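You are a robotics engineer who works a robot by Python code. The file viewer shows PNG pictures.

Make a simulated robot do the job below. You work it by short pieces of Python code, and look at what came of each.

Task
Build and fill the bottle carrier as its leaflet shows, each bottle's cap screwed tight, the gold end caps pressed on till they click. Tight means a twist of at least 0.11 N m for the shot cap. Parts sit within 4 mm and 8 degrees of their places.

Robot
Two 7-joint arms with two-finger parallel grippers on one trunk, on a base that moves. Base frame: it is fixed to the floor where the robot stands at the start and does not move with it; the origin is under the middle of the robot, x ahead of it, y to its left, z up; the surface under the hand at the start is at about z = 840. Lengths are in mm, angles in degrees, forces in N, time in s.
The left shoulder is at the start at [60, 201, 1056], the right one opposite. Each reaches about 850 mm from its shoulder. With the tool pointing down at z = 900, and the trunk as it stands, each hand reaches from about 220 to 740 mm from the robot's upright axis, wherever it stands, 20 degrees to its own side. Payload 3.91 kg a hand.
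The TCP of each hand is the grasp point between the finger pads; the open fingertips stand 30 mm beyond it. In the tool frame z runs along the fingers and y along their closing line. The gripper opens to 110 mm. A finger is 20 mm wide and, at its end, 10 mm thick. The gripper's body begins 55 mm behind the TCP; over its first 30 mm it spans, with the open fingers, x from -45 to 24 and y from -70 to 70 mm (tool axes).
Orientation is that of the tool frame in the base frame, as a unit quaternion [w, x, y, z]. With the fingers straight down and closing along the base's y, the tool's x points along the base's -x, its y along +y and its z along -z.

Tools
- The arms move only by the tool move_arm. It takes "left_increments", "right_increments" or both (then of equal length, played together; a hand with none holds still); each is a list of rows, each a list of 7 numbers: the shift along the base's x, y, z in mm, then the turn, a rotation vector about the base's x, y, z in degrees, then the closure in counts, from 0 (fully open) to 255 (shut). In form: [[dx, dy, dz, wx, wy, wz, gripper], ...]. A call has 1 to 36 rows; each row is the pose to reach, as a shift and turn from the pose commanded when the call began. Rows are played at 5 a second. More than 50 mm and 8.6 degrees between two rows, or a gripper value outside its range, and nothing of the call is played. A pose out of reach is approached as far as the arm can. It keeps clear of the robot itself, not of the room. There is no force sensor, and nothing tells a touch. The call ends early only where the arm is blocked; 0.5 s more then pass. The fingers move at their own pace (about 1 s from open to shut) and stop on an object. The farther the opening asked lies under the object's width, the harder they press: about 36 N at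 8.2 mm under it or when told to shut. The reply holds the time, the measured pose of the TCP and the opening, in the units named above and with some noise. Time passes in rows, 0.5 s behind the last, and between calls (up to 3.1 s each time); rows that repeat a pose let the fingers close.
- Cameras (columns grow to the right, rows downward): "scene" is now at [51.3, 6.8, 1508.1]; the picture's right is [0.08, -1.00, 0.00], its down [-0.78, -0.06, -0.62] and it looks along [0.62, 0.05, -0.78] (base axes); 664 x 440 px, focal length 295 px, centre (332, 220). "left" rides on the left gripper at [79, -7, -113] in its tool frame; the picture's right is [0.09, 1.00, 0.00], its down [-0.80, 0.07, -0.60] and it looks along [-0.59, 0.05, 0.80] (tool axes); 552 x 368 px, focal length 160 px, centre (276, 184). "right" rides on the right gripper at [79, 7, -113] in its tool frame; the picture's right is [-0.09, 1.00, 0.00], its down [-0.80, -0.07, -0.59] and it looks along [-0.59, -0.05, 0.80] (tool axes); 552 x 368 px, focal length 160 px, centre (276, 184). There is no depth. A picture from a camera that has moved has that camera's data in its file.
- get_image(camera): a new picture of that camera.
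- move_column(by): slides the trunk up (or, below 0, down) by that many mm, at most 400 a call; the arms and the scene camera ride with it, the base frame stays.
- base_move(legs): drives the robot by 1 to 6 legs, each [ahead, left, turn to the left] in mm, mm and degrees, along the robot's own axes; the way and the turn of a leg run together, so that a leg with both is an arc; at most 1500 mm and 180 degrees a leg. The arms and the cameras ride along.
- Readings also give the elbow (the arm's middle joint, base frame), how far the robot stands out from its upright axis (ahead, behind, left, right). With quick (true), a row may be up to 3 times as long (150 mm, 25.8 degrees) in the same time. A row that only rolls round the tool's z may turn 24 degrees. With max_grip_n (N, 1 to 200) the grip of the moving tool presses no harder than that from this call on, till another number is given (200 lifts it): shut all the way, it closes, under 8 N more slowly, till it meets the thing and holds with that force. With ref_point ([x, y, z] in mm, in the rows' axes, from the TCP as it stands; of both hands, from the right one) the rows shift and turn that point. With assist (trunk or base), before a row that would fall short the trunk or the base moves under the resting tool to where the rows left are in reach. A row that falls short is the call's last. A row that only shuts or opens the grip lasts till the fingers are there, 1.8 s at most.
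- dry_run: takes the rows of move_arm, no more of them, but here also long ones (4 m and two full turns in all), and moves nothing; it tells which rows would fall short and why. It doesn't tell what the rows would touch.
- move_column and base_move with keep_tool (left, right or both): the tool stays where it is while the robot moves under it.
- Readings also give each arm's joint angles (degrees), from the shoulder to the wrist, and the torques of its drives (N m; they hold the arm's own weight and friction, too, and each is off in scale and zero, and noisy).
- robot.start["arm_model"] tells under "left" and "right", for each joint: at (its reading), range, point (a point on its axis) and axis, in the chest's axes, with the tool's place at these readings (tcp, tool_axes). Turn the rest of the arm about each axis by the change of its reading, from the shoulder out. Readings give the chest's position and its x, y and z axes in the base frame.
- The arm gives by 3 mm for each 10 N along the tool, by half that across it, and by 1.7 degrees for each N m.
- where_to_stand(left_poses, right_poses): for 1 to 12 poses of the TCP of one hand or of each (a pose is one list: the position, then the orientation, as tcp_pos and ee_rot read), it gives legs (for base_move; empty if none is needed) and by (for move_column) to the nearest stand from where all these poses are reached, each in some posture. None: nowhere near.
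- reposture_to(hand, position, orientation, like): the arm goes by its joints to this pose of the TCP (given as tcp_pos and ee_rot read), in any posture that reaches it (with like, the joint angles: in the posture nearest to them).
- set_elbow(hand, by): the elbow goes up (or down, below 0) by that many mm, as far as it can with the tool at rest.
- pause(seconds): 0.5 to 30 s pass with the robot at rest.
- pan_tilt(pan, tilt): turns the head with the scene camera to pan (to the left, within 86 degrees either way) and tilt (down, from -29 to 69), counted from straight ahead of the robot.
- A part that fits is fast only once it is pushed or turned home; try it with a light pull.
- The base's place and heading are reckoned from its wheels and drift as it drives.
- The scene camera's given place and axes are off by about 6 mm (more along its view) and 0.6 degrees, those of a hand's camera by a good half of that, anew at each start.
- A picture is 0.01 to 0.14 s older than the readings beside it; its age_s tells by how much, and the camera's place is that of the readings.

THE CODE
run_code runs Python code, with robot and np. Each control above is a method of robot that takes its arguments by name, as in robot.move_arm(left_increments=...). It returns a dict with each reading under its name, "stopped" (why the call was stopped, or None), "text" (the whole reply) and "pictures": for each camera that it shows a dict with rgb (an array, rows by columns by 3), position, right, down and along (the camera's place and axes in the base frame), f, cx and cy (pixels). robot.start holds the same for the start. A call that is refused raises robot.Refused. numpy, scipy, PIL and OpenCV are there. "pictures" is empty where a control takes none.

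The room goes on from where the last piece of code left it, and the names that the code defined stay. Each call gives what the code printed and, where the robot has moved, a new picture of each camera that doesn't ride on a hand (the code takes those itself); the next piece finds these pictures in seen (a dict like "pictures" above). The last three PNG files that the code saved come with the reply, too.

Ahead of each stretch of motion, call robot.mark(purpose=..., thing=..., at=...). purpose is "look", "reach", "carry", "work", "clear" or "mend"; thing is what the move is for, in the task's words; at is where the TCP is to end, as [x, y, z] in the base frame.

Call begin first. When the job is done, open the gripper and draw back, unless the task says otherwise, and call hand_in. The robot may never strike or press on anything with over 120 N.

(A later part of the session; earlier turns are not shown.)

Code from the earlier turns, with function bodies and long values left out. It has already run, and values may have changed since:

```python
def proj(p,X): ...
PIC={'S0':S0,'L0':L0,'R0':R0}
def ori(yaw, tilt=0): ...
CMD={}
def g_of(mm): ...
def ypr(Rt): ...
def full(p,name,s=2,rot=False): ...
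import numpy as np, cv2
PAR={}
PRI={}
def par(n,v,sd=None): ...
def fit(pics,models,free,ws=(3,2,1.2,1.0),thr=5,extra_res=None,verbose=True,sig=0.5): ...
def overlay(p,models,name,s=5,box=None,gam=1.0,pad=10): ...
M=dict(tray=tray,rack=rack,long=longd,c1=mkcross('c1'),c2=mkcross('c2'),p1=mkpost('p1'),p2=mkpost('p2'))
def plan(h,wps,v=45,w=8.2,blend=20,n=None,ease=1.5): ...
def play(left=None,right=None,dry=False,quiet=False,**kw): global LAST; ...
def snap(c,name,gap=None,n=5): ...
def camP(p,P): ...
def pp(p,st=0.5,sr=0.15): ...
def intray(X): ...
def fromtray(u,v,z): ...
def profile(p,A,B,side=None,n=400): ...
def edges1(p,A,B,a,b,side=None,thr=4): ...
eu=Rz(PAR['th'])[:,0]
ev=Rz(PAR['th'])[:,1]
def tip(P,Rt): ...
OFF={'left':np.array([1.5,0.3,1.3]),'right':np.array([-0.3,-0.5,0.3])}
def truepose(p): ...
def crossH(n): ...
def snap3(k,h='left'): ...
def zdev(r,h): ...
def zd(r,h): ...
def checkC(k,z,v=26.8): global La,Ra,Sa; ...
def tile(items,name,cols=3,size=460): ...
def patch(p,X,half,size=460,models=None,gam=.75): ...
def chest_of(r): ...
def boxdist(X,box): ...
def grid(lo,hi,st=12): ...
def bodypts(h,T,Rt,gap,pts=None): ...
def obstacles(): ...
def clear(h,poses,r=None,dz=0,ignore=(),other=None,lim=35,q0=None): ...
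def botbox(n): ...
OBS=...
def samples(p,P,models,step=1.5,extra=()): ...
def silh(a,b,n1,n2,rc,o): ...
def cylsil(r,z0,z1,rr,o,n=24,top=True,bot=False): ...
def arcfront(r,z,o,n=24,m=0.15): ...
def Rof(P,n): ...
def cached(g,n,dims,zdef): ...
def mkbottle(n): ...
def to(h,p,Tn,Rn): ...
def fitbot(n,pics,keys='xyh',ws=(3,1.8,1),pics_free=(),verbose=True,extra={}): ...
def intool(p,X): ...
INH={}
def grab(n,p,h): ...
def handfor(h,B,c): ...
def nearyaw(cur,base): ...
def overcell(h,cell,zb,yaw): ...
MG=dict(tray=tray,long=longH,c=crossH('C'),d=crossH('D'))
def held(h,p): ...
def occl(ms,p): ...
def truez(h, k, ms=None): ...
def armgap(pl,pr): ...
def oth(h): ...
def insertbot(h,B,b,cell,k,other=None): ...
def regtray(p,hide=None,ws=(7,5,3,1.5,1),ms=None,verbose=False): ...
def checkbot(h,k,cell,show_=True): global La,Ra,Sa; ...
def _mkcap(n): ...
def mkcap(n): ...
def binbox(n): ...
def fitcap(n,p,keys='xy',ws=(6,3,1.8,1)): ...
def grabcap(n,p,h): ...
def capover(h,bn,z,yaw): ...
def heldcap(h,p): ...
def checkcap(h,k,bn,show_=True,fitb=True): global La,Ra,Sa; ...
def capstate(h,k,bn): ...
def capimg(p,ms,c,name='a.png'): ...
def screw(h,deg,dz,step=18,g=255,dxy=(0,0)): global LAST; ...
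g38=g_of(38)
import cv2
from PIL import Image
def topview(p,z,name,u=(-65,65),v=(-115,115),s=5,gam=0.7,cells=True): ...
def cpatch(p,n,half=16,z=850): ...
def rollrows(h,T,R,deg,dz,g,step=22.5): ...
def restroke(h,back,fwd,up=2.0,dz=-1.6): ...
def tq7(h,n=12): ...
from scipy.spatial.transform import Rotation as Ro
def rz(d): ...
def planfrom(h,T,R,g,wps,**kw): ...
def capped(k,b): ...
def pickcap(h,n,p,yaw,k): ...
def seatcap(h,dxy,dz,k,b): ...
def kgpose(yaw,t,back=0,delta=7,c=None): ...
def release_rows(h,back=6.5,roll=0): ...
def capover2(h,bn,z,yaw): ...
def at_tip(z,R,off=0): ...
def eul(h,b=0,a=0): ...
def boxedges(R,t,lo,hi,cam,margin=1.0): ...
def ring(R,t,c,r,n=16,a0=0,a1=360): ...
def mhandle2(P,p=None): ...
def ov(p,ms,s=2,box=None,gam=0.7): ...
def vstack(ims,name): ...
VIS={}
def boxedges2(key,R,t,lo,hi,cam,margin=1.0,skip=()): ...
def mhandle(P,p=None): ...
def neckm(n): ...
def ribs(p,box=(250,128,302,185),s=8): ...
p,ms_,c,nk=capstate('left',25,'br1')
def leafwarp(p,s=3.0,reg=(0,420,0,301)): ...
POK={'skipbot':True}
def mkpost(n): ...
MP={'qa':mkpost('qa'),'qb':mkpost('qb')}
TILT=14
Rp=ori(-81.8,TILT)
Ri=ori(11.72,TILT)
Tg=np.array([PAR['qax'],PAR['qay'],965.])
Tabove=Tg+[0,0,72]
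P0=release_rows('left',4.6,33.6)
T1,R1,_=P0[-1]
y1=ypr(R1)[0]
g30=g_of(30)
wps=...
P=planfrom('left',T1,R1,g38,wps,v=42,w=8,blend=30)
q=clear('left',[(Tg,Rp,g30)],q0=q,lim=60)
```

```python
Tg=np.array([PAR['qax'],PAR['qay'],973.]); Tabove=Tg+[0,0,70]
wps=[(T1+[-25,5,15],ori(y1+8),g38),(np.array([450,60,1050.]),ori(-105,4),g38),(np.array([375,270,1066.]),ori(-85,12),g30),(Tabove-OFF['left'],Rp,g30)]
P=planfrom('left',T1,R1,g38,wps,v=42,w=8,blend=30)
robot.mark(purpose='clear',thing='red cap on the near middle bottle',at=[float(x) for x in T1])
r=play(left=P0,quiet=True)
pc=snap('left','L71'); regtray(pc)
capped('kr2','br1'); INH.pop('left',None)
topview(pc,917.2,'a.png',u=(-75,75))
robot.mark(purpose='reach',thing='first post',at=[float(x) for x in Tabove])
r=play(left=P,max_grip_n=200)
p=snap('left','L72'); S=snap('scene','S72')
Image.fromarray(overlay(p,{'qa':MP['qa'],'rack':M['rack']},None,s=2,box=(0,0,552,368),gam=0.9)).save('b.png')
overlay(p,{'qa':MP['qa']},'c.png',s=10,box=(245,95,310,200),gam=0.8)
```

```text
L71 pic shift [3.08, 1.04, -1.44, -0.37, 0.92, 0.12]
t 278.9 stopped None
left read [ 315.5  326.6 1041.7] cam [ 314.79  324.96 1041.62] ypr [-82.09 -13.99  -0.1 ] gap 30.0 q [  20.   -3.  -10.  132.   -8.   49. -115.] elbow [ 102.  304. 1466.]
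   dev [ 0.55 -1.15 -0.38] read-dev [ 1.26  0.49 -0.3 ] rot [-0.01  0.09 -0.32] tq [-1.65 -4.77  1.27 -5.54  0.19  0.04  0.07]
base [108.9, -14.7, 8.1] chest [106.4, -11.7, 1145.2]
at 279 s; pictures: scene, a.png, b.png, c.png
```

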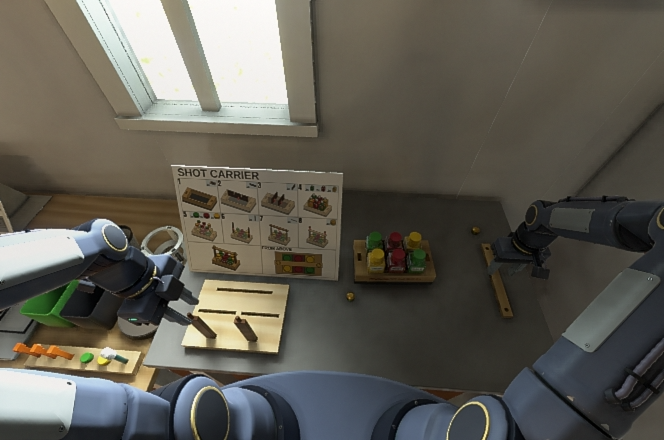

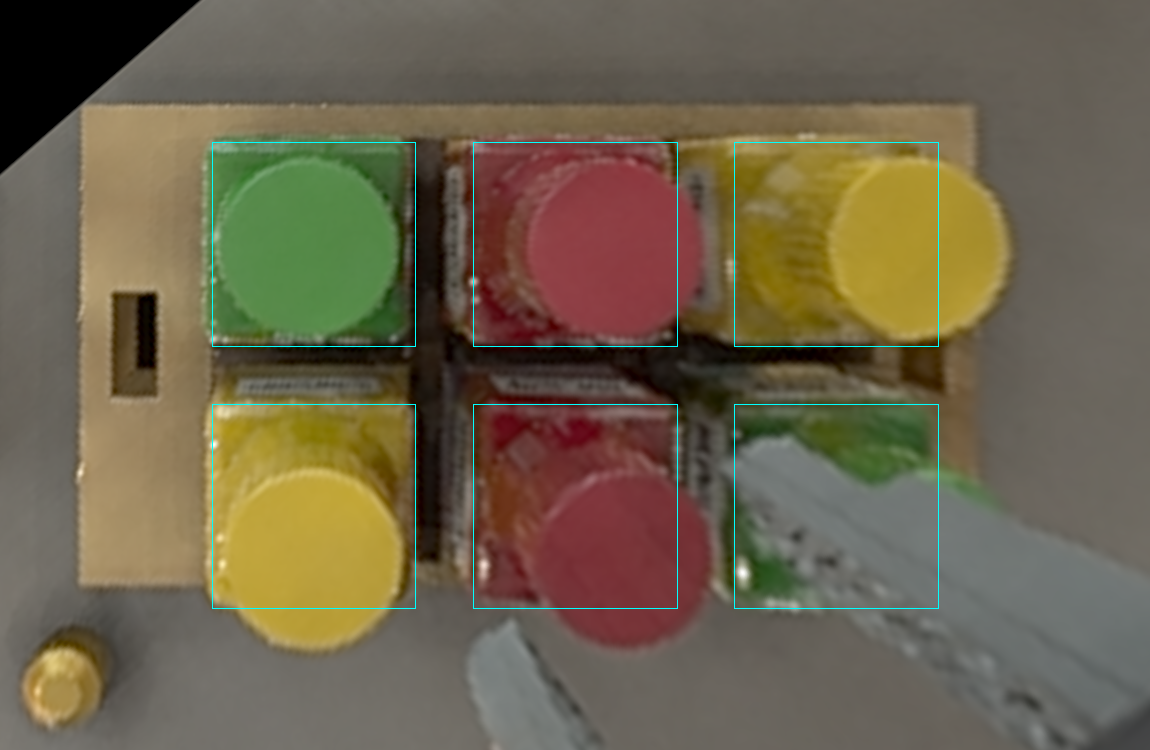

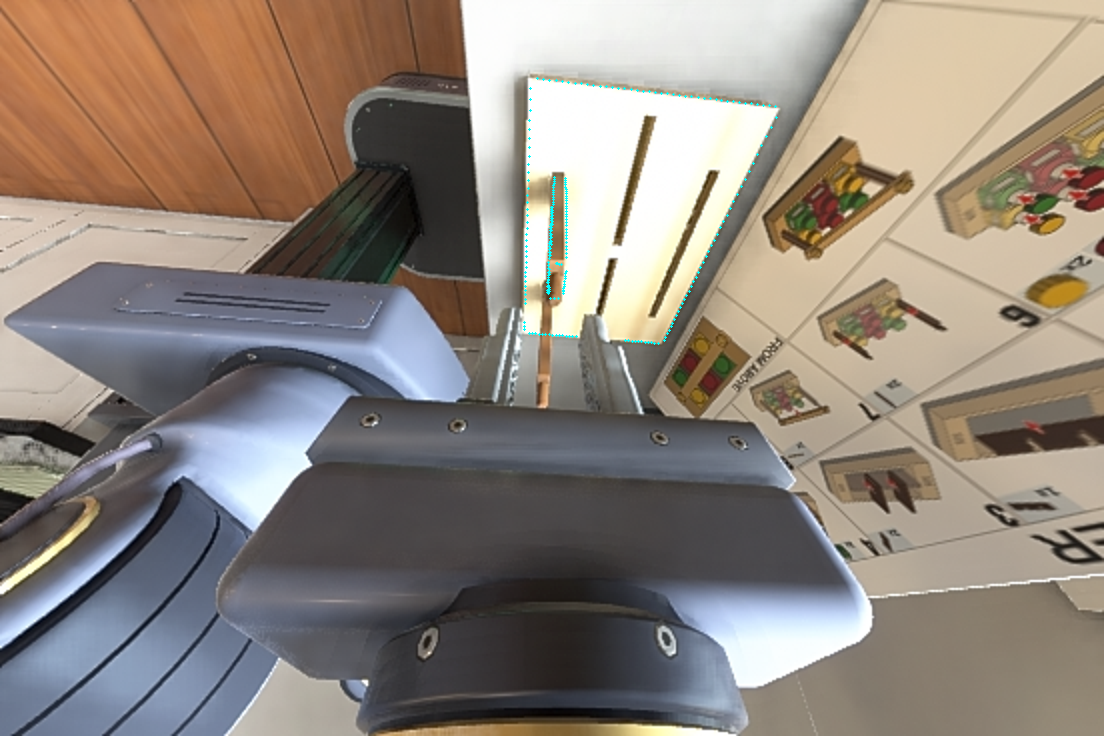

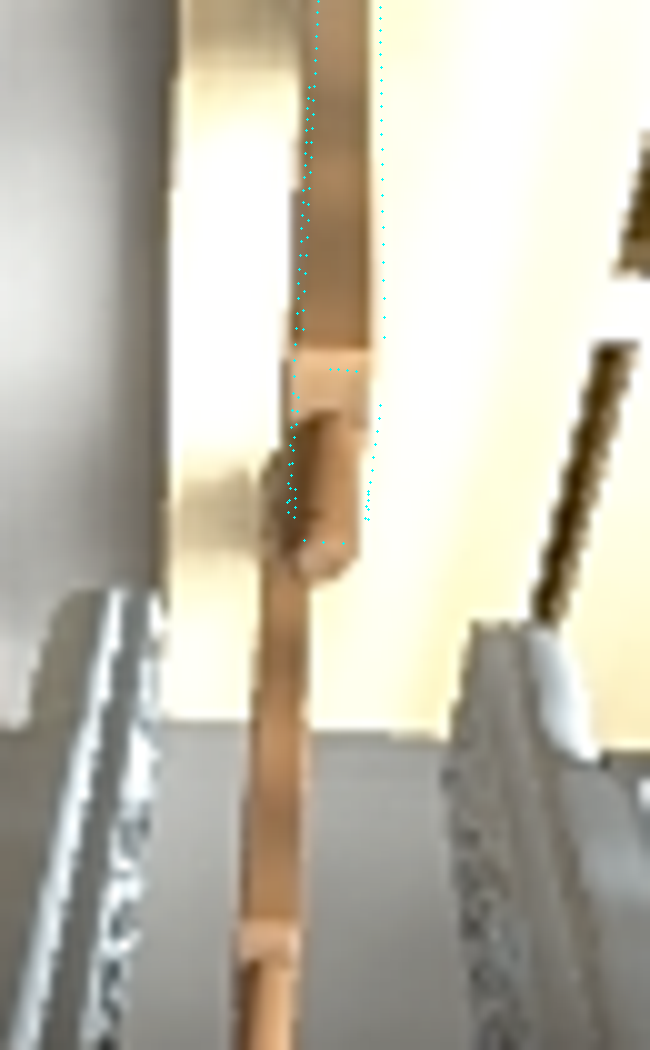

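```python
fit([p],{'rack':M['rack']},pp(p,1.0,0.2),ws=(3,2,1.2),thr=5)
fit([S],{'rack':M['rack']},pp(S,1.0,0.1),ws=(2,1.2),thr=5)
fit([p,S],MP,['qax','qay','qaz','qaa','qab','qbx','qby','qbz','qba','qbb','pir'],ws=(2.5,1.5,1),thr=5)
a=overlay(p,MP,None,s=9,box=(255,80,300,200),gam=0.9); b=overlay(S,dict(MP,rack=M['rack']),None,s=12,box=(180,300,265,355),gam=0.8)
Image.fromarray(np.hstack([a,np.pad(b,((0,a.shape[0]-b.shape[0]),(4,0),(0,0)))])).save('a.png')
print(intool(p,np.array([PAR['qax'],PAR['qay'],PAR['qaz']])))
```

```text
L72_0=1.60(0.50), L72_1=0.88(0.37), L72_2=-1.35(0.42), L72_3=-0.20(0.11), L72_4=-0.05(0.14), L72_5=0.11(0.07)
[('L72', 'rack', 147, 0.1)]
S72_0=0.20(0.78), S72_1=0.04(0.76), S72_2=-0.30(0.75), S72_3=0.00(0.06), S72_4=0.01(0.06), S72_5=0.02(0.07)
[('S72', 'rack', 151, 0.1)]
qax=315.77(0.12), qay=327.29(0.35), qaz=983.66(0.62), qaa=-0.06(0.10), qab=0.03(0.34), qbx=330.10(0.15), qby=228.23(0.39), qbz=984.93(0.73), qba=0.06(0.15), qbb=-0.15(0.36), pir=4.42(0.18)
[('L72', 'qa', 118, 0.14), ('L72', 'qb', 118, 0.21), ('S72', 'qa', 62, 0.18), ('S72', 'qb', 60, 0.15)]
[15.36 -0.34 54.5 ]
at 279 s; pictures: a.png
```

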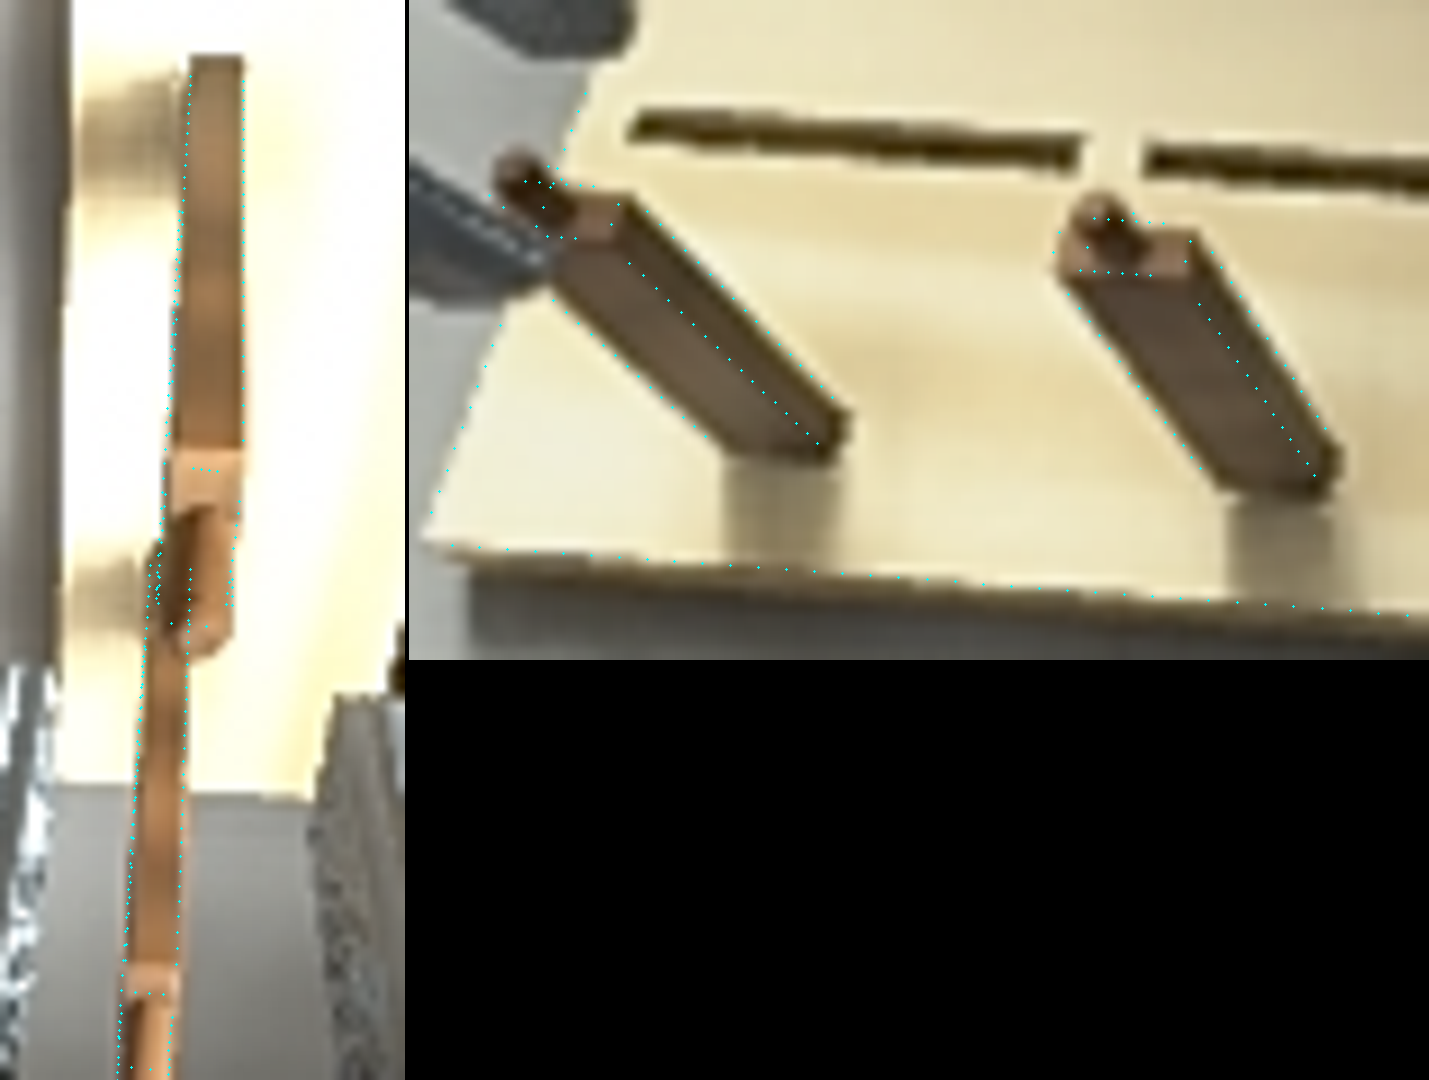

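```python
PAR['qaz']=PAR['qbz']=981.5
fit([p,S],MP,['qax','qay','qaz','qab','qbx','qby','qbz','qbb'],ws=(1.8,1.2,1),thr=5)
Tg=np.array([PAR['qax'],PAR['qay'],972.])
Tc,Rc=to('left',p,Tg,Rp); print(Tc,ypr(Rc))
robot.mark(purpose='reach',thing='first post',at=[float(x) for x in Tg])
P=plan('left',[(Tc,Rc,g_of(22))],v=22)+[(Tc,Rc,255)]
r=play(left=P,max_grip_n=200)
p=snap('left','L73'); S=snap('scene','S73')
fit([p],{'rack':M['rack']},pp(p,1.0,0.2),ws=(3,2,1.2),thr=5)
a=overlay(p,MP,None,s=8,box=(250,65,305,200),gam=0.9); b=overlay(S,dict(MP,rack=M['rack']),None,s=12,box=(180,300,265,355),gam=0.8)
Image.fromarray(np.hstack([a,np.pad(b,((0,a.shape[0]-b.shape[0]),(4,0),(0,0)))])).save('a.png')
print(intool(p,np.array([PAR['qax'],PAR['qay'],PAR['qaz']])))
```

```text
qax=315.72(0.08), qay=327.97(0.29), qaz=980.66(0.54), qab=0.49(0.31), qbx=330.06(0.11), qby=228.55(0.36), qbz=983.32(0.60), qbb=0.12(0.34)
[('L72', 'qa', 117, 0.2), ('L72', 'qb', 113, 0.21), ('S72', 'qa', 60, 0.11), ('S72', 'qb', 59, 0.11)]
[313.56 328.22 973.74] [-81.61 -13.8    0.07]
t 281.6 stopped None
left read [315.9 329.3 974.7] cam [314.91 328.92 973.43] ypr [-81.76 -13.94   0.08] gap 9.1 q [  24.   10.  -12.  135.   -5.   32. -121.] elbow [ 166.  337. 1450.]
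   dev [ 1.35  0.7  -0.31] read-dev [2.34 1.08 0.96] rot [-0.13 -0.02 -0.15] tq [-2.05 -6.33  0.72 -2.78  0.2   0.04  0.  ]
base [108.9, -14.7, 8.1] chest [106.6, -11.5, 1145.2]
L73_0=0.74(0.37), L73_1=0.04(0.23), L73_2=-1.15(0.42), L73_3=-0.22(0.10), L73_4=0.05(0.16), L73_5=0.13(0.07)
[('L73', 'rack', 124, 0.1)]
[-3.01 -0.09 -7.88]
at 282 s; pictures: scene, a.png
```

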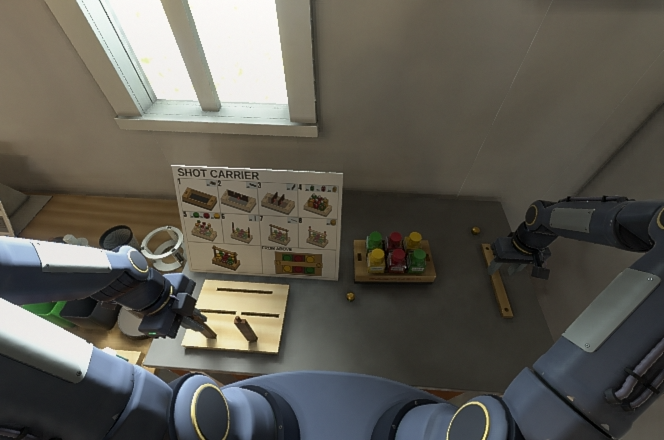

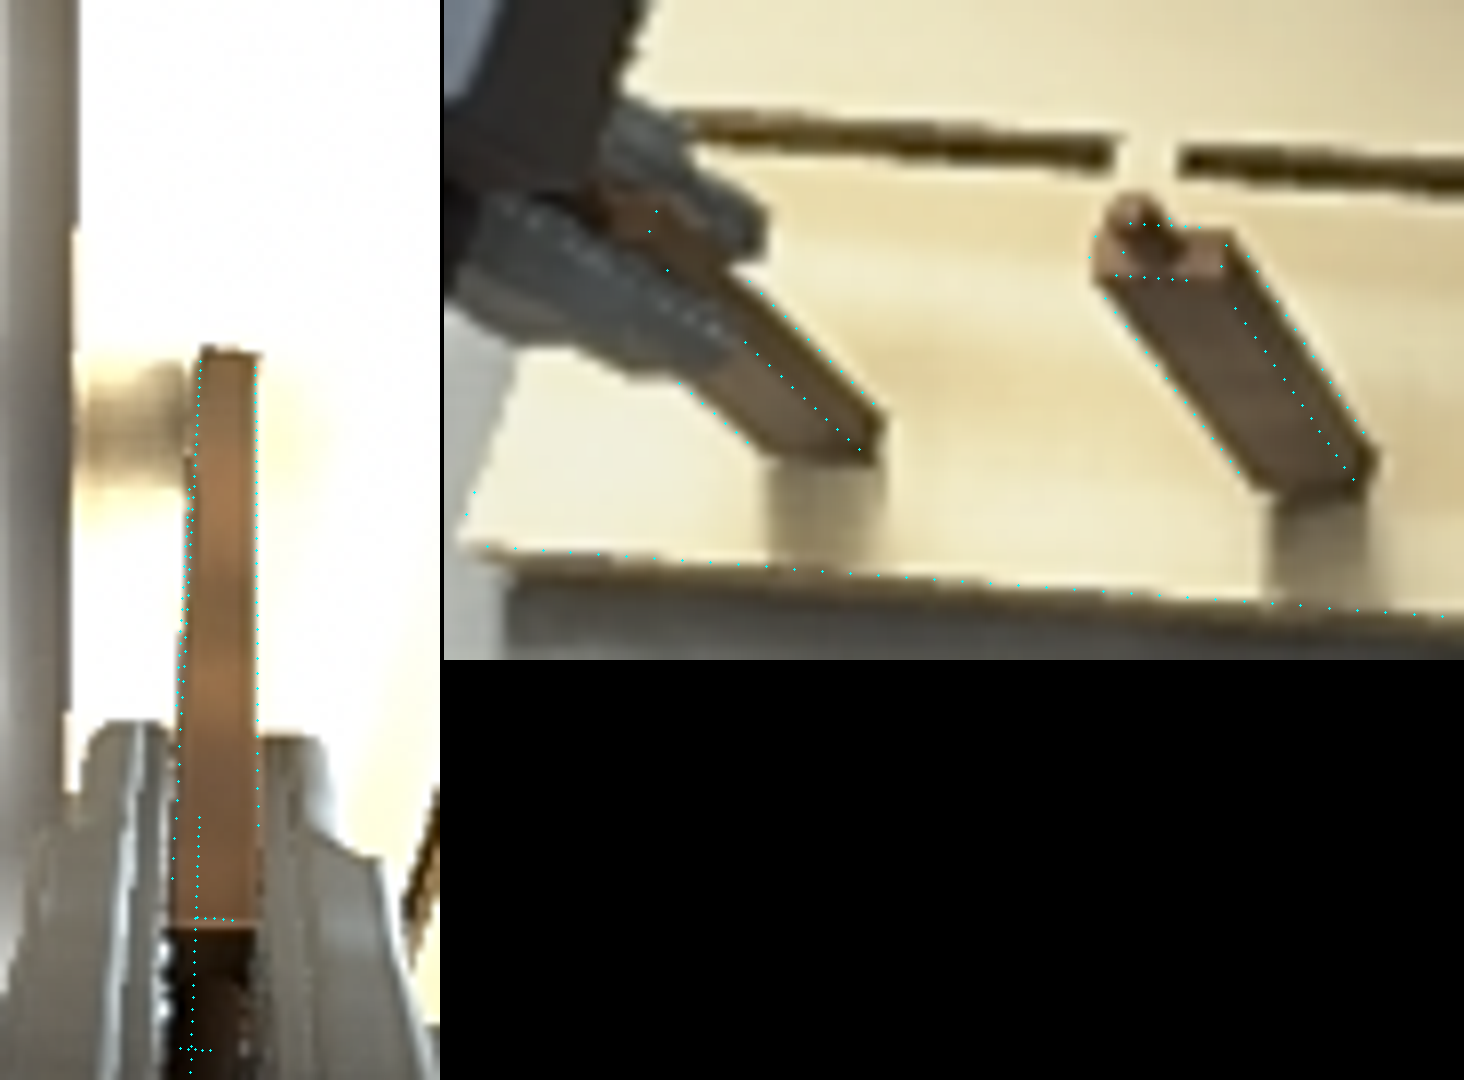

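```python
PAR['qaz']=981.5; PAR['qab']=0.2
def grab(n,p,h):
    Rt_,Tt_=truepose(p); R=eul(PAR[n+'h'],PAR[n+'b'],PAR[n+'a']); t=np.array([PAR[n+'x'],PAR[n+'y'],PAR[n+'z']])
    INH[h]=(n,Rt_.T@R,Rt_.T@(t-Tt_)); print('in hand',INH[h][2],np.round(Ro.from_matrix(INH[h][1]).as_euler('ZYX',degrees=True),2))
def handfor(h,R,t):
    n,Rin,tin=INH[h]; Rt_=R@Rin.T; return t-Rt_@tin,Rt_
def setheld(h,p):
    n,Rin,tin=INH[h]; Rt_,Tt_=truepose(p); R=Rt_@Rin; t=Tt_+Rt_@tin
    e=Ro.from_matrix(R).as_euler('ZYX',degrees=True)
    for k,v in zip('xyzhba',list(t)+list(e)):
        PAR[n+k]=float(v)
        if n+k in PRI: PRI[n+k]=(float(v),PRI[n+k][1])
    return R,t
print(PRI['qax'])
PAR['qah']=98.22; PAR['qaa']=0
grab('qa',p,'left')
Rpost=eul(191.72)
Th,Rh=handfor('left',Rpost,np.array(fromtray(0,-93,885.4+7+140)))
print(Th,ypr(Rh))
T0,R0=CMD['left']
OBS.pop('p2',None)
wps=[(T0+[0,0,26],R0,255),(np.array([385,305,1030.]),ori(-72,14),255),(np.array([425,130,1032.]),ori(-42,14),255),(np.array([490,-120,1032.]),ori(-3,14),255),(np.array(fromtray(-62,-104,1032.)),ori(9,14),255),(Th-OFF['left'],Rh,255)]
P=plan('left',wps,v=42,w=8,blend=22)
P=[(T0+[0,0,4],R0,255)]+P
n_,Rin,tin=INH['left']
for x in P: 
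    b=x[0]+x[1]@(tin+Rin@np.array([0,0,-140.]))
    print(np.round(x[0],1),np.round(ypr(x[1]),1),'bottom',np.round(b,1),'tray',np.round(intray(b)[:2],1))
q=clear('left',P,other='right',lim=50)
play(left=P,dry=True)
```

```text
(315.73600243067835, 5)
in hand [-3.22 -0.09 -8.7 ] [   0.18   13.95 -179.97]
[ 628.2  -169.03 1023.18] [ 11.89 -13.95  -0.01]
[313.6 328.2 977.7] [-81.6 -13.8   0.1] bottom [313.8 327.6 847. ] tray [-208.   457.2]
[313.6 328.2 987.1] [-81.6 -13.8   0.1] bottom [313.8 327.5 856.3] tray [-208.   457.2]
[ 338.7  320.  1010.4] [-78.2 -13.9   0.1] bottom [338.9 319.2 879.6] tray [-185.   443.9]
[ 373.7  307.5 1025.1] [-73.3 -14.    0. ] bottom [373.9 306.5 894.3] tray [-153.4  424.3]
[ 392.1  274.1 1030.4] [-66.7 -14.    0. ] bottom [392.5 273.  899.6] tray [-142.   387.8]
[ 401.   235.1 1030.8] [-60. -14.   0.] bottom [401.5 234.1 900. ] tray [-141.1  347.9]
[ 409.9  196.2 1031.2] [-53.3 -14.    0. ] bottom [410.5 195.2 900.5] tray [-140.2  307.9]
[ 418.8  157.2 1031.7] [-46.7 -14.    0. ] bottom [419.5 156.3 900.9] tray [-139.2  268. ]
[ 428.1  118.3 1032. ] [-40.2 -14.   -0. ] bottom [428.9 117.5 901.2] tray [-137.9  228.1]
[ 438.1   79.6 1032. ] [-34.1 -14.   -0. ] bottom [439.   78.9 901.2] tray [-135.9  188.2]
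[ 448.2   40.9 1032. ] [-28.1 -14.    0. ] bottom [449.2  40.3 901.2] tray [-133.8  148.4]
[ 458.2    2.1 1032. ] [-22.1 -14.    0. ] bottom [459.3   1.7 901.2] tray [-131.7  108.5]
[ 468.3  -36.6 1032. ] [-16. -14.   0.] bottom [469.4 -36.9 901.2] tray [-129.7   68.7]
[ 478.4  -75.3 1032. ] [-10. -14.  -0.] bottom [479.5 -75.5 901.2] tray [-127.6   28.8]
[ 490.1 -113.4 1032. ] [ -4. -14.  -0.] bottom [ 491.2 -113.6  901.2] tray [-123.9  -10.8]
[ 516.1 -143.4 1032. ] [  0.9 -14.   -0. ] bottom [ 517.3 -143.4  901.2] tray [-104.4  -45.3]
[ 545.9 -170.  1032. ] [  5.3 -14.   -0. ] bottom [ 547.1 -170.   901.2] tray [-80.7 -77.4]
[ 580.5 -186.7 1030.1] [  9.4 -14.   -0. ] bottom [ 581.7 -186.6  899.3] tray [ -50.2 -100.7]
[ 614.5 -174.5 1024.3] [ 11.3 -14.   -0. ] bottom [ 615.6 -174.4  893.5] tray [-14.5 -95.6]
[ 626.7 -169.5 1022.2] [ 11.9 -13.9  -0. ] bottom [ 627.7 -169.4  891.4] tray [ -1.6 -93.2]
left 20 rows; ik err 0.0 min elbow 52.0 J7 -120.0 57.0 end [-56.  74. -18.  52.  -7.  62.  55.] {'fing-by1n': (49, 19), 'fing-bg1n': (46, 19)}
20 rows every row is in reach
at 282 s; pictures: scene
```

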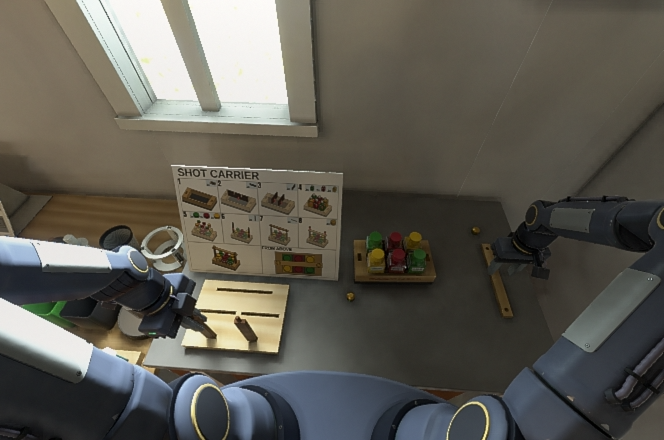

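```python
PA=[(T0+[0,0,z],R0,255) for z in (5,15,28)]
wps=[(T0+[2,0,42],R0,255),(np.array([385,305,1032.]),ori(-72,14),255),(np.array([425,130,1032.]),ori(-42,14),255),(np.array([490,-120,1032.]),ori(-3,14),255),(np.array(fromtray(-66,-108,1032.)),ori(9,14),255),(Th-OFF['left']+[0,0,1],Rh,255)]
P=PA+planfrom('left',PA[-1][0],R0,255,wps,v=42,w=8,blend=18)
for x in P[:7]+P[-5:]: 
    b=x[0]+x[1]@(tin+Rin@np.array([0,0,-140.])); print('bottom',np.round(b,1),'tray',np.round(intray(b)[:2],1))
robot.mark(purpose='carry',thing='first post to the right end slot',at=[float(x) for x in Th])
r=play(left=P)
p=snap('left','L74'); S=snap('scene','S74'); pr=snap('right','R74')
full(p,'a.png',2); full(pr,'b.png',2)
```

```text
bottom [313.8 327.6 848. ] tray [-208.   457.2]
bottom [313.8 327.6 858. ] tray [-208.   457.2]
bottom [313.8 327.6 871. ] tray [-208.   457.2]
bottom [319.4 326.2 882.5] tray [-202.8  454.7]
bottom [353.9 314.6 893.9] tray [-171.3  436.3]
bottom [387.2 292.8 901. ] tray [-143.2  408.2]
bottom [397.3 252.2 901.2] tray [-141.5  366.4]
bottom [ 515.8 -144.5  901.2] tray [-106.1  -46. ]
bottom [ 545.5 -173.8  901.2] tray [-83.  -80.8]
bottom [ 580.7 -190.9  899.4] tray [ -52.  -104.7]
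bottom [ 615.2 -175.2  894.3] tray [-15.  -96.4]
bottom [ 627.7 -169.4  892.4] tray [ -1.6 -93.2]
t 286.8 stopped None
left read [ 629.1 -171.2 1025.1] cam [ 629.81 -169.87 1024.33] ypr [ 11.77 -14.12  -0.17] gap 9.1 q [-55.  73. -16.  52. -10.  62.  56.] elbow [ 350.    6. 1327.]
   dev [ 3.11 -0.34  1.15] read-dev [ 2.4  -1.67  1.92] rot [-0.12 -0.2  -0.16] tq [ -3.36 -14.39  -0.57  -8.02  -0.1   -0.27   0.  ]
base [108.9, -14.7, 8.1] chest [108.0, -14.1, 1145.7]
at 287 s; pictures: scene, a.png, b.png
```

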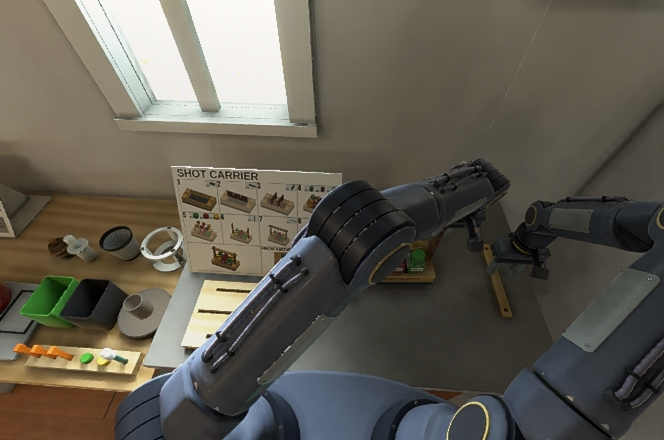

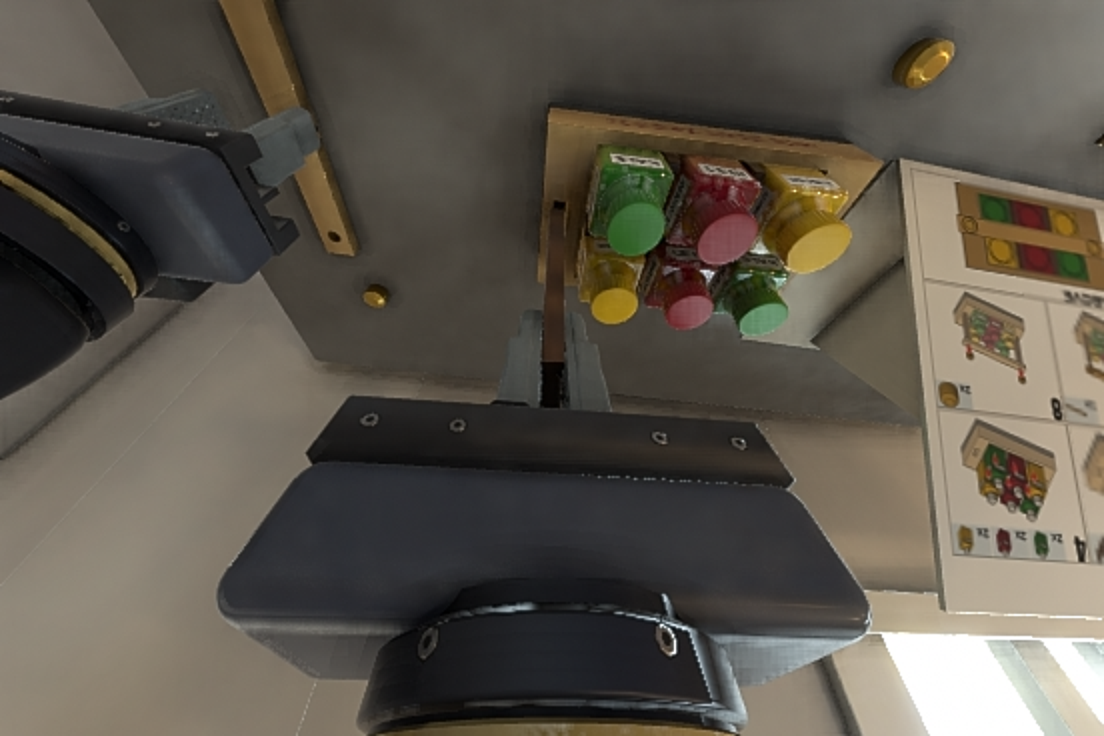

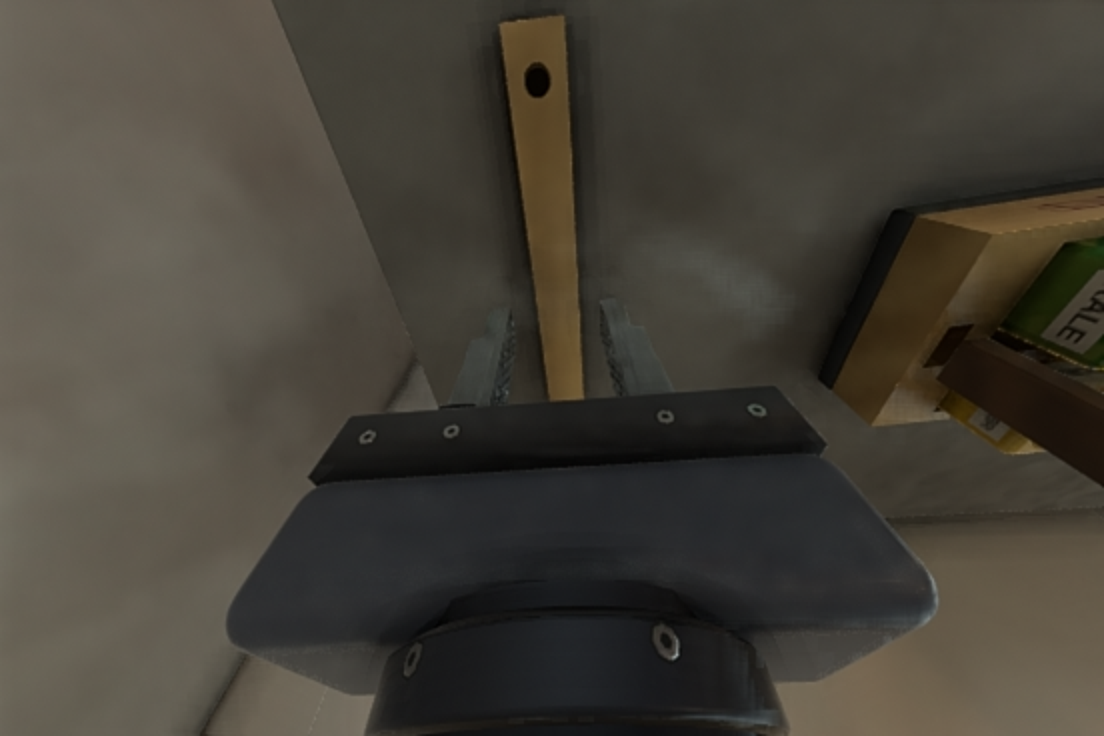

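```python
POK['qaL']=None
setheld('left',p)
def postocc(n):
    def f(P,p=None):
        R=eul(P[n+'h'],P[n+'b'],P[n+'a']); t=np.array([P[n+'x'],P[n+'y'],P[n+'z']])
        return np.zeros((0,2,3)),[(R,t,(-P['pw']/2-1.5,-P['pt']/2-1.5,-P['poL']-1),(P['pw']/2+1.5,P['pt']/2+1.5,22))]
    return f
regtray(p); regtray(pr)
setheld('left',p)
def foot(n):
    R=eul(PAR[n+'h'],PAR[n+'b'],PAR[n+'a']); t=np.array([PAR[n+'x'],PAR[n+'y'],PAR[n+'z']])
    return t+R@np.array([0,0,-PAR['poL']])
print(intray(foot('qa')))
def showpost(n,p,pr,S=None):
    X=foot(n); ms={'t':MG['tray'],'q':MP[n]}
    ims=[patch(p,X,24,size=660,models=ms,gam=0.6),patch(p,X,24,size=660,gam=0.6)]
    if pr is not None: ims+=[patch(pr,X,40,size=660,models=ms,gam=0.55),patch(pr,X,40,size=660,gam=0.55)]
    if S is not None: ims+=[patch(S,X,16,size=660,models=ms,gam=0.55),patch(S,X,16,size=660,gam=0.55)]
    tile(ims,'a.png',cols=2,size=660)
showpost('qa',p,pr)
```

```text
L74 pic shift [-0.76, -1.63, -1.29, 0.15, 0.07, 0.18]
R74 pic shift [-0.63, -2.69, 0.77, 0.04, -0.04, -0.1]
[  0.63 -95.59 892.26]
at 287 s; pictures: a.png
```

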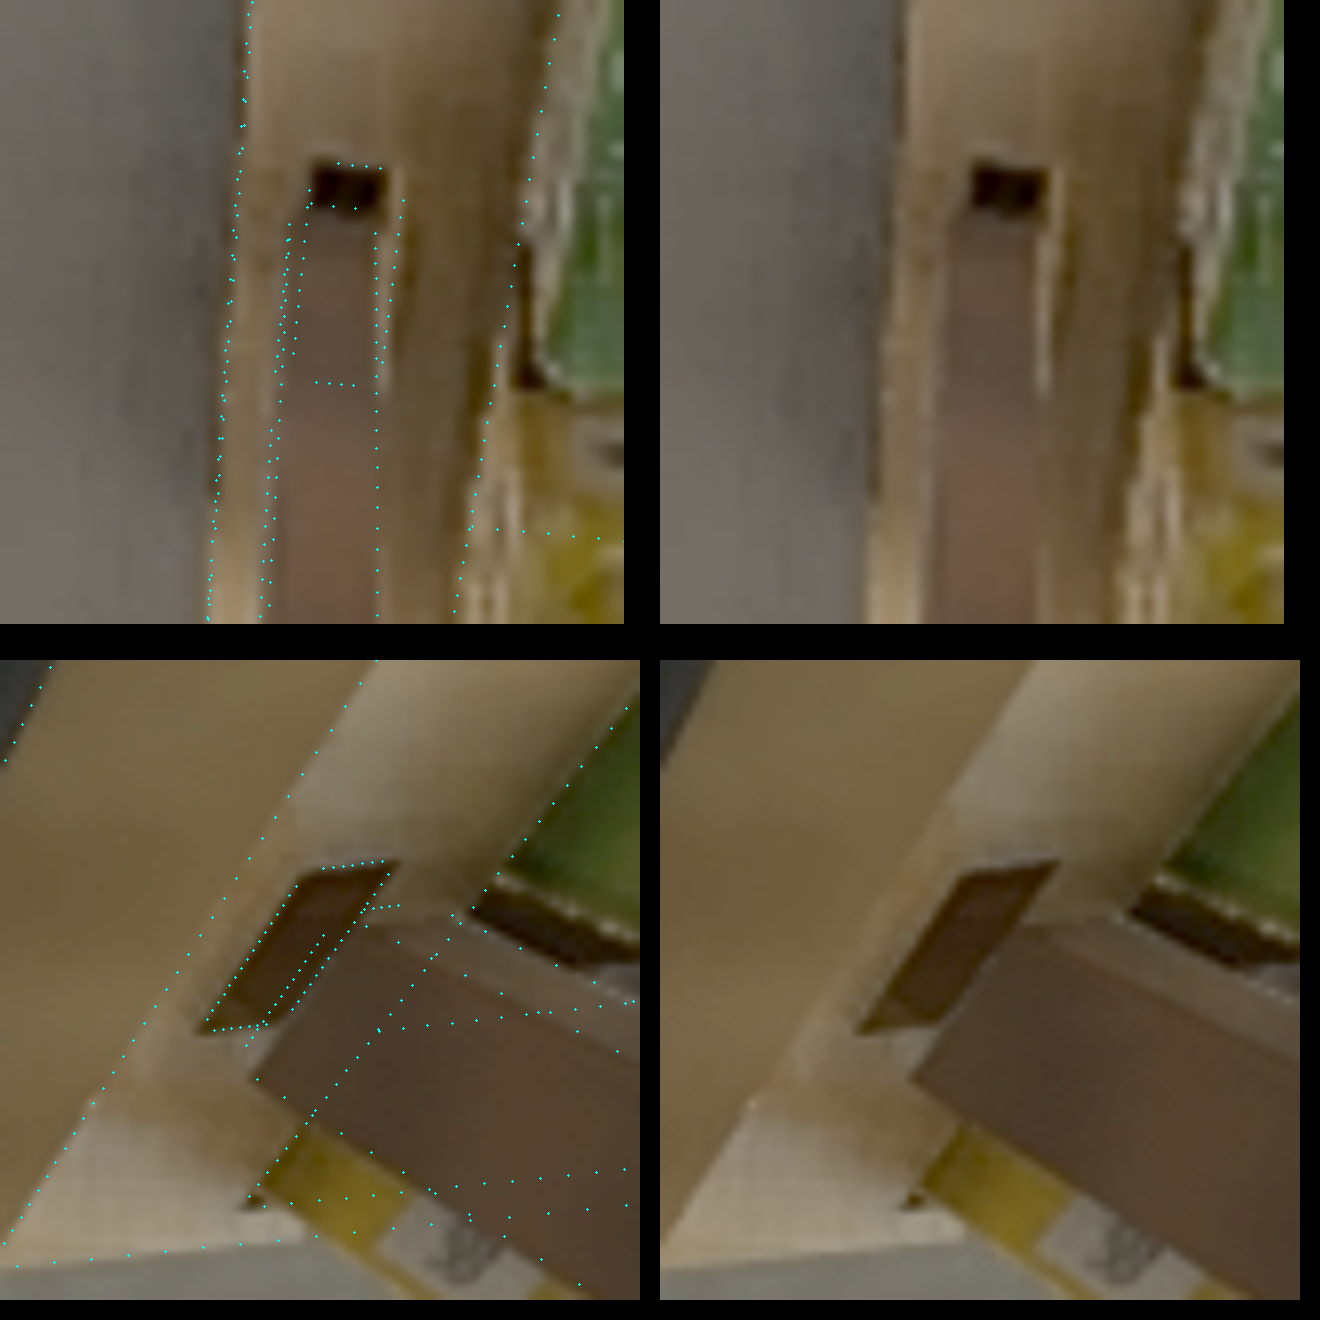

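```python
PRI['qaz']=(PAR['qaz'],1.0); PRI['qab']=(PAR['qab'],0.6); PRI['qaa']=(PAR['qaa'],0.4)
PAR['qax']+=1.2; PAR['qay']+=0.8; PAR['poL']=138.5
fit([p,pr],{'qa':MP['qa']},['qax','qay','qaz','qab','qaa','poL','pw','pt'],ws=(2.5,1.5,1),thr=2.5)
print(intray(foot('qa')),intray(np.array([PAR['qax'],PAR['qay'],PAR['qaz']])),PAR['qah'])
showpost('qa',p,pr)
```

```text
qax=630.58(0.47), qay=-171.78(0.18), qaz=1032.67(0.53), qab=0.17(0.25), qaa=-0.28(0.08), poL=138.51(0.57), pw=23.62(0.18), pt=9.24(0.13)
[('L74', 'qa', 132, 0.17), ('R74', 'qa', 59, 0.15)]
[  1.15 -95.41 894.16] [   0.74  -96.1  1032.67] -168.26153096491532
at 287 s; pictures: a.png
```

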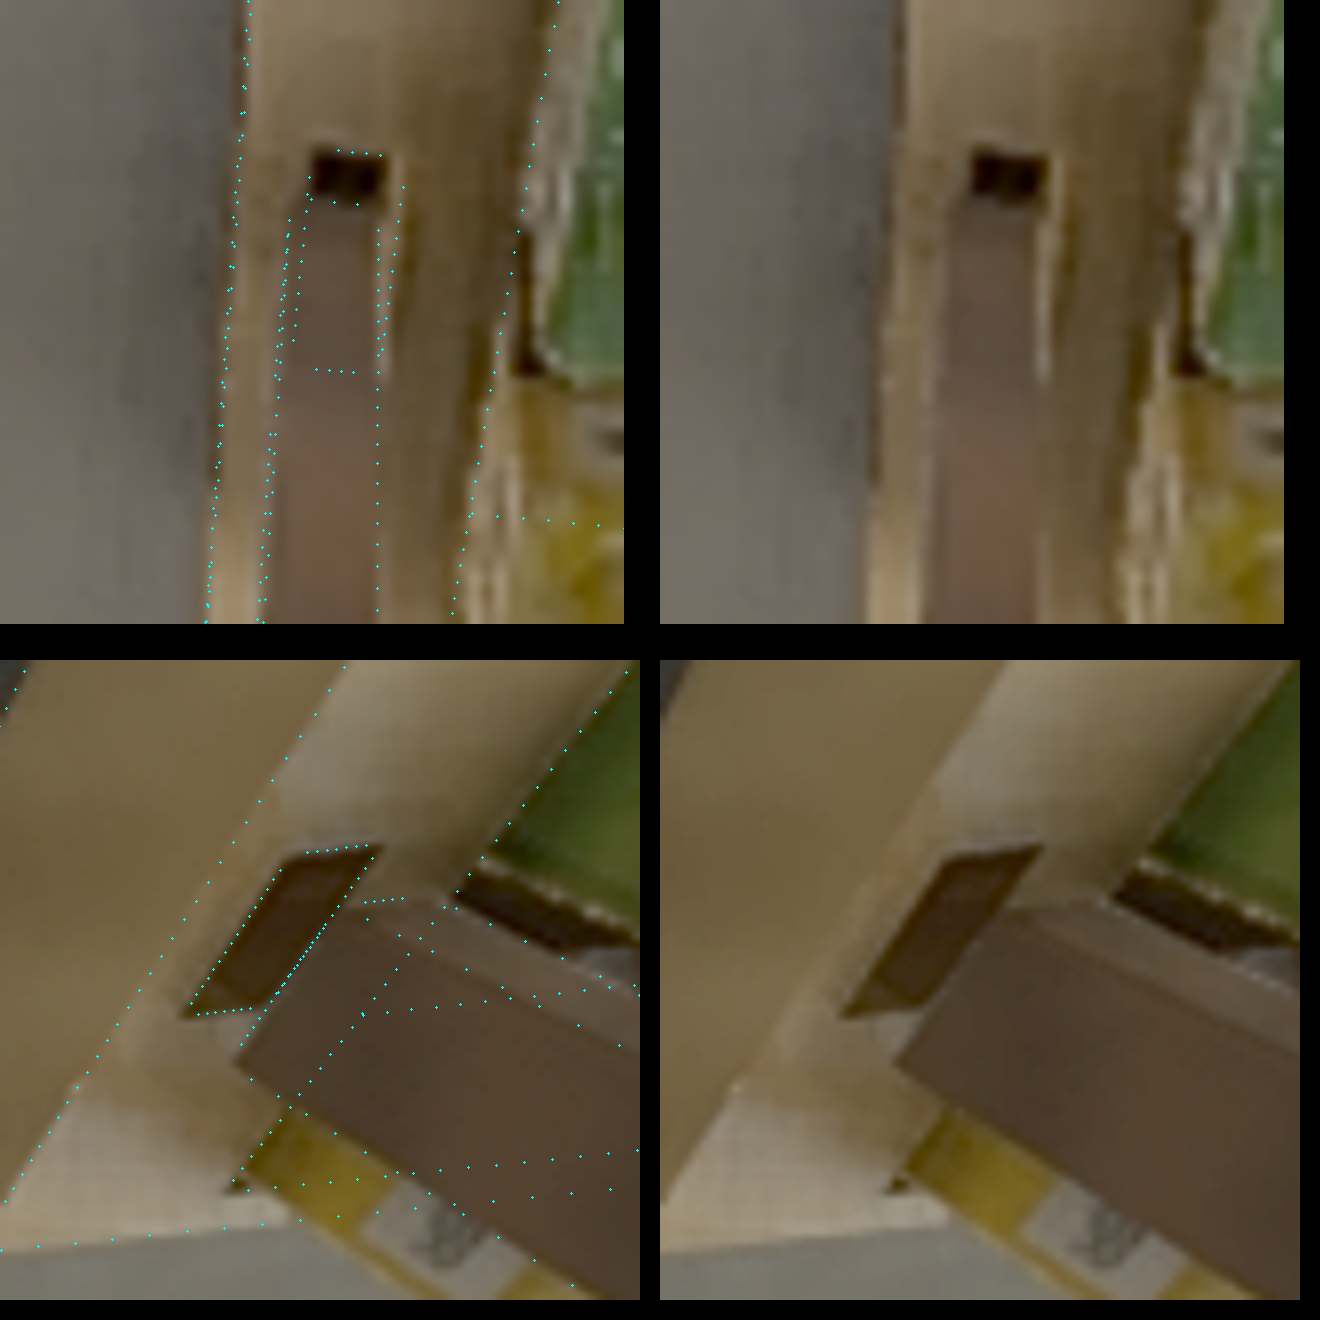

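```python
PAR['pw']=22.9; PAR['pt']=9.15
Xs=np.array([PAR['qax'],PAR['qay'],PAR['qaz']])+0.4*eu; PAR['qax'],PAR['qay']=Xs[:2]
grab('qa',p,'left')
T0,R0=CMD['left']
d=-1.6*eu+2.35*ev+np.array([0,0,-6.8])
robot.mark(purpose='carry',thing='first post into the right end slot',at=[float(x) for x in T0+d-[0,0,34]])
r=play(left=plan('left',[(T0+d,R0,255)],v=4))
def measpost(n,k,use_r=True,use_s=False):
    p=snap('left','L%d'%k); regtray(p)
    pr=S=None; pics=[p]
    if use_r: pr=snap('right','R%d'%k); regtray(pr); pics.append(pr)
    if use_s: S=snap('scene','S%d'%k); regtray(S); pics.append(S)
    setheld('left',p); print('by grip',intray(foot(n)))
    PRI[n+'z']=(PAR[n+'z'],0.8); PRI[n+'b']=(PAR[n+'b'],0.25); PRI[n+'a']=(PAR[n+'a'],0.25)
    fit(pics,{n:MP[n]},[n+k_ for k_ in 'xyzba'],ws=(2,1.3,1),thr=2.5)
    print('foot',intray(foot(n)),'shoulder',intray(np.array([PAR[n+'x'],PAR[n+'y'],PAR[n+'z']])))
    showpost(n,p,pr,S); return p,pr,S
p,pr,_=measpost('qa',75)
```

```text
in hand [-4.12 -0.6  -8.89] [  0.18  13.91 179.75]
t 287.8 stopped None
left read [ 626.3 -167.5 1017. ] cam [ 625.45 -168.68 1017.76] ypr [ 11.81 -14.18  -0.06] gap 9.1 q [-55.  73. -16.  54. -10.  60.  56.] elbow [ 349.    8. 1330.]
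   dev [ 0.79 -1.13  1.37] read-dev [1.64 0.05 0.62] rot [-0.01 -0.24 -0.1 ] tq [ -3.66 -14.73  -0.65  -8.16  -0.15  -0.34   0.08]
base [108.9, -14.7, 8.1] chest [108.0, -14.1, 1145.7]
L75 pic shift [-0.17, -0.1, -2.31, 0.24, 0.05, 0.08]
R75 pic shift [-0.64, -3.13, 1.06, 0.08, -0.06, -0.07]
by grip [ -1.36 -91.55 886.58]
qax=626.70(0.28), qay=-169.13(0.12), qaz=1024.99(0.22), qab=0.38(0.14), qaa=-0.64(0.08)
[('L75', 'qa', 130, 0.2), ('R75', 'qa', 62, 0.39)]
foot [ -1.61 -91.17 886.49] shoulder [  -2.52  -92.72 1024.99]
at 288 s; pictures: scene, a.png
```

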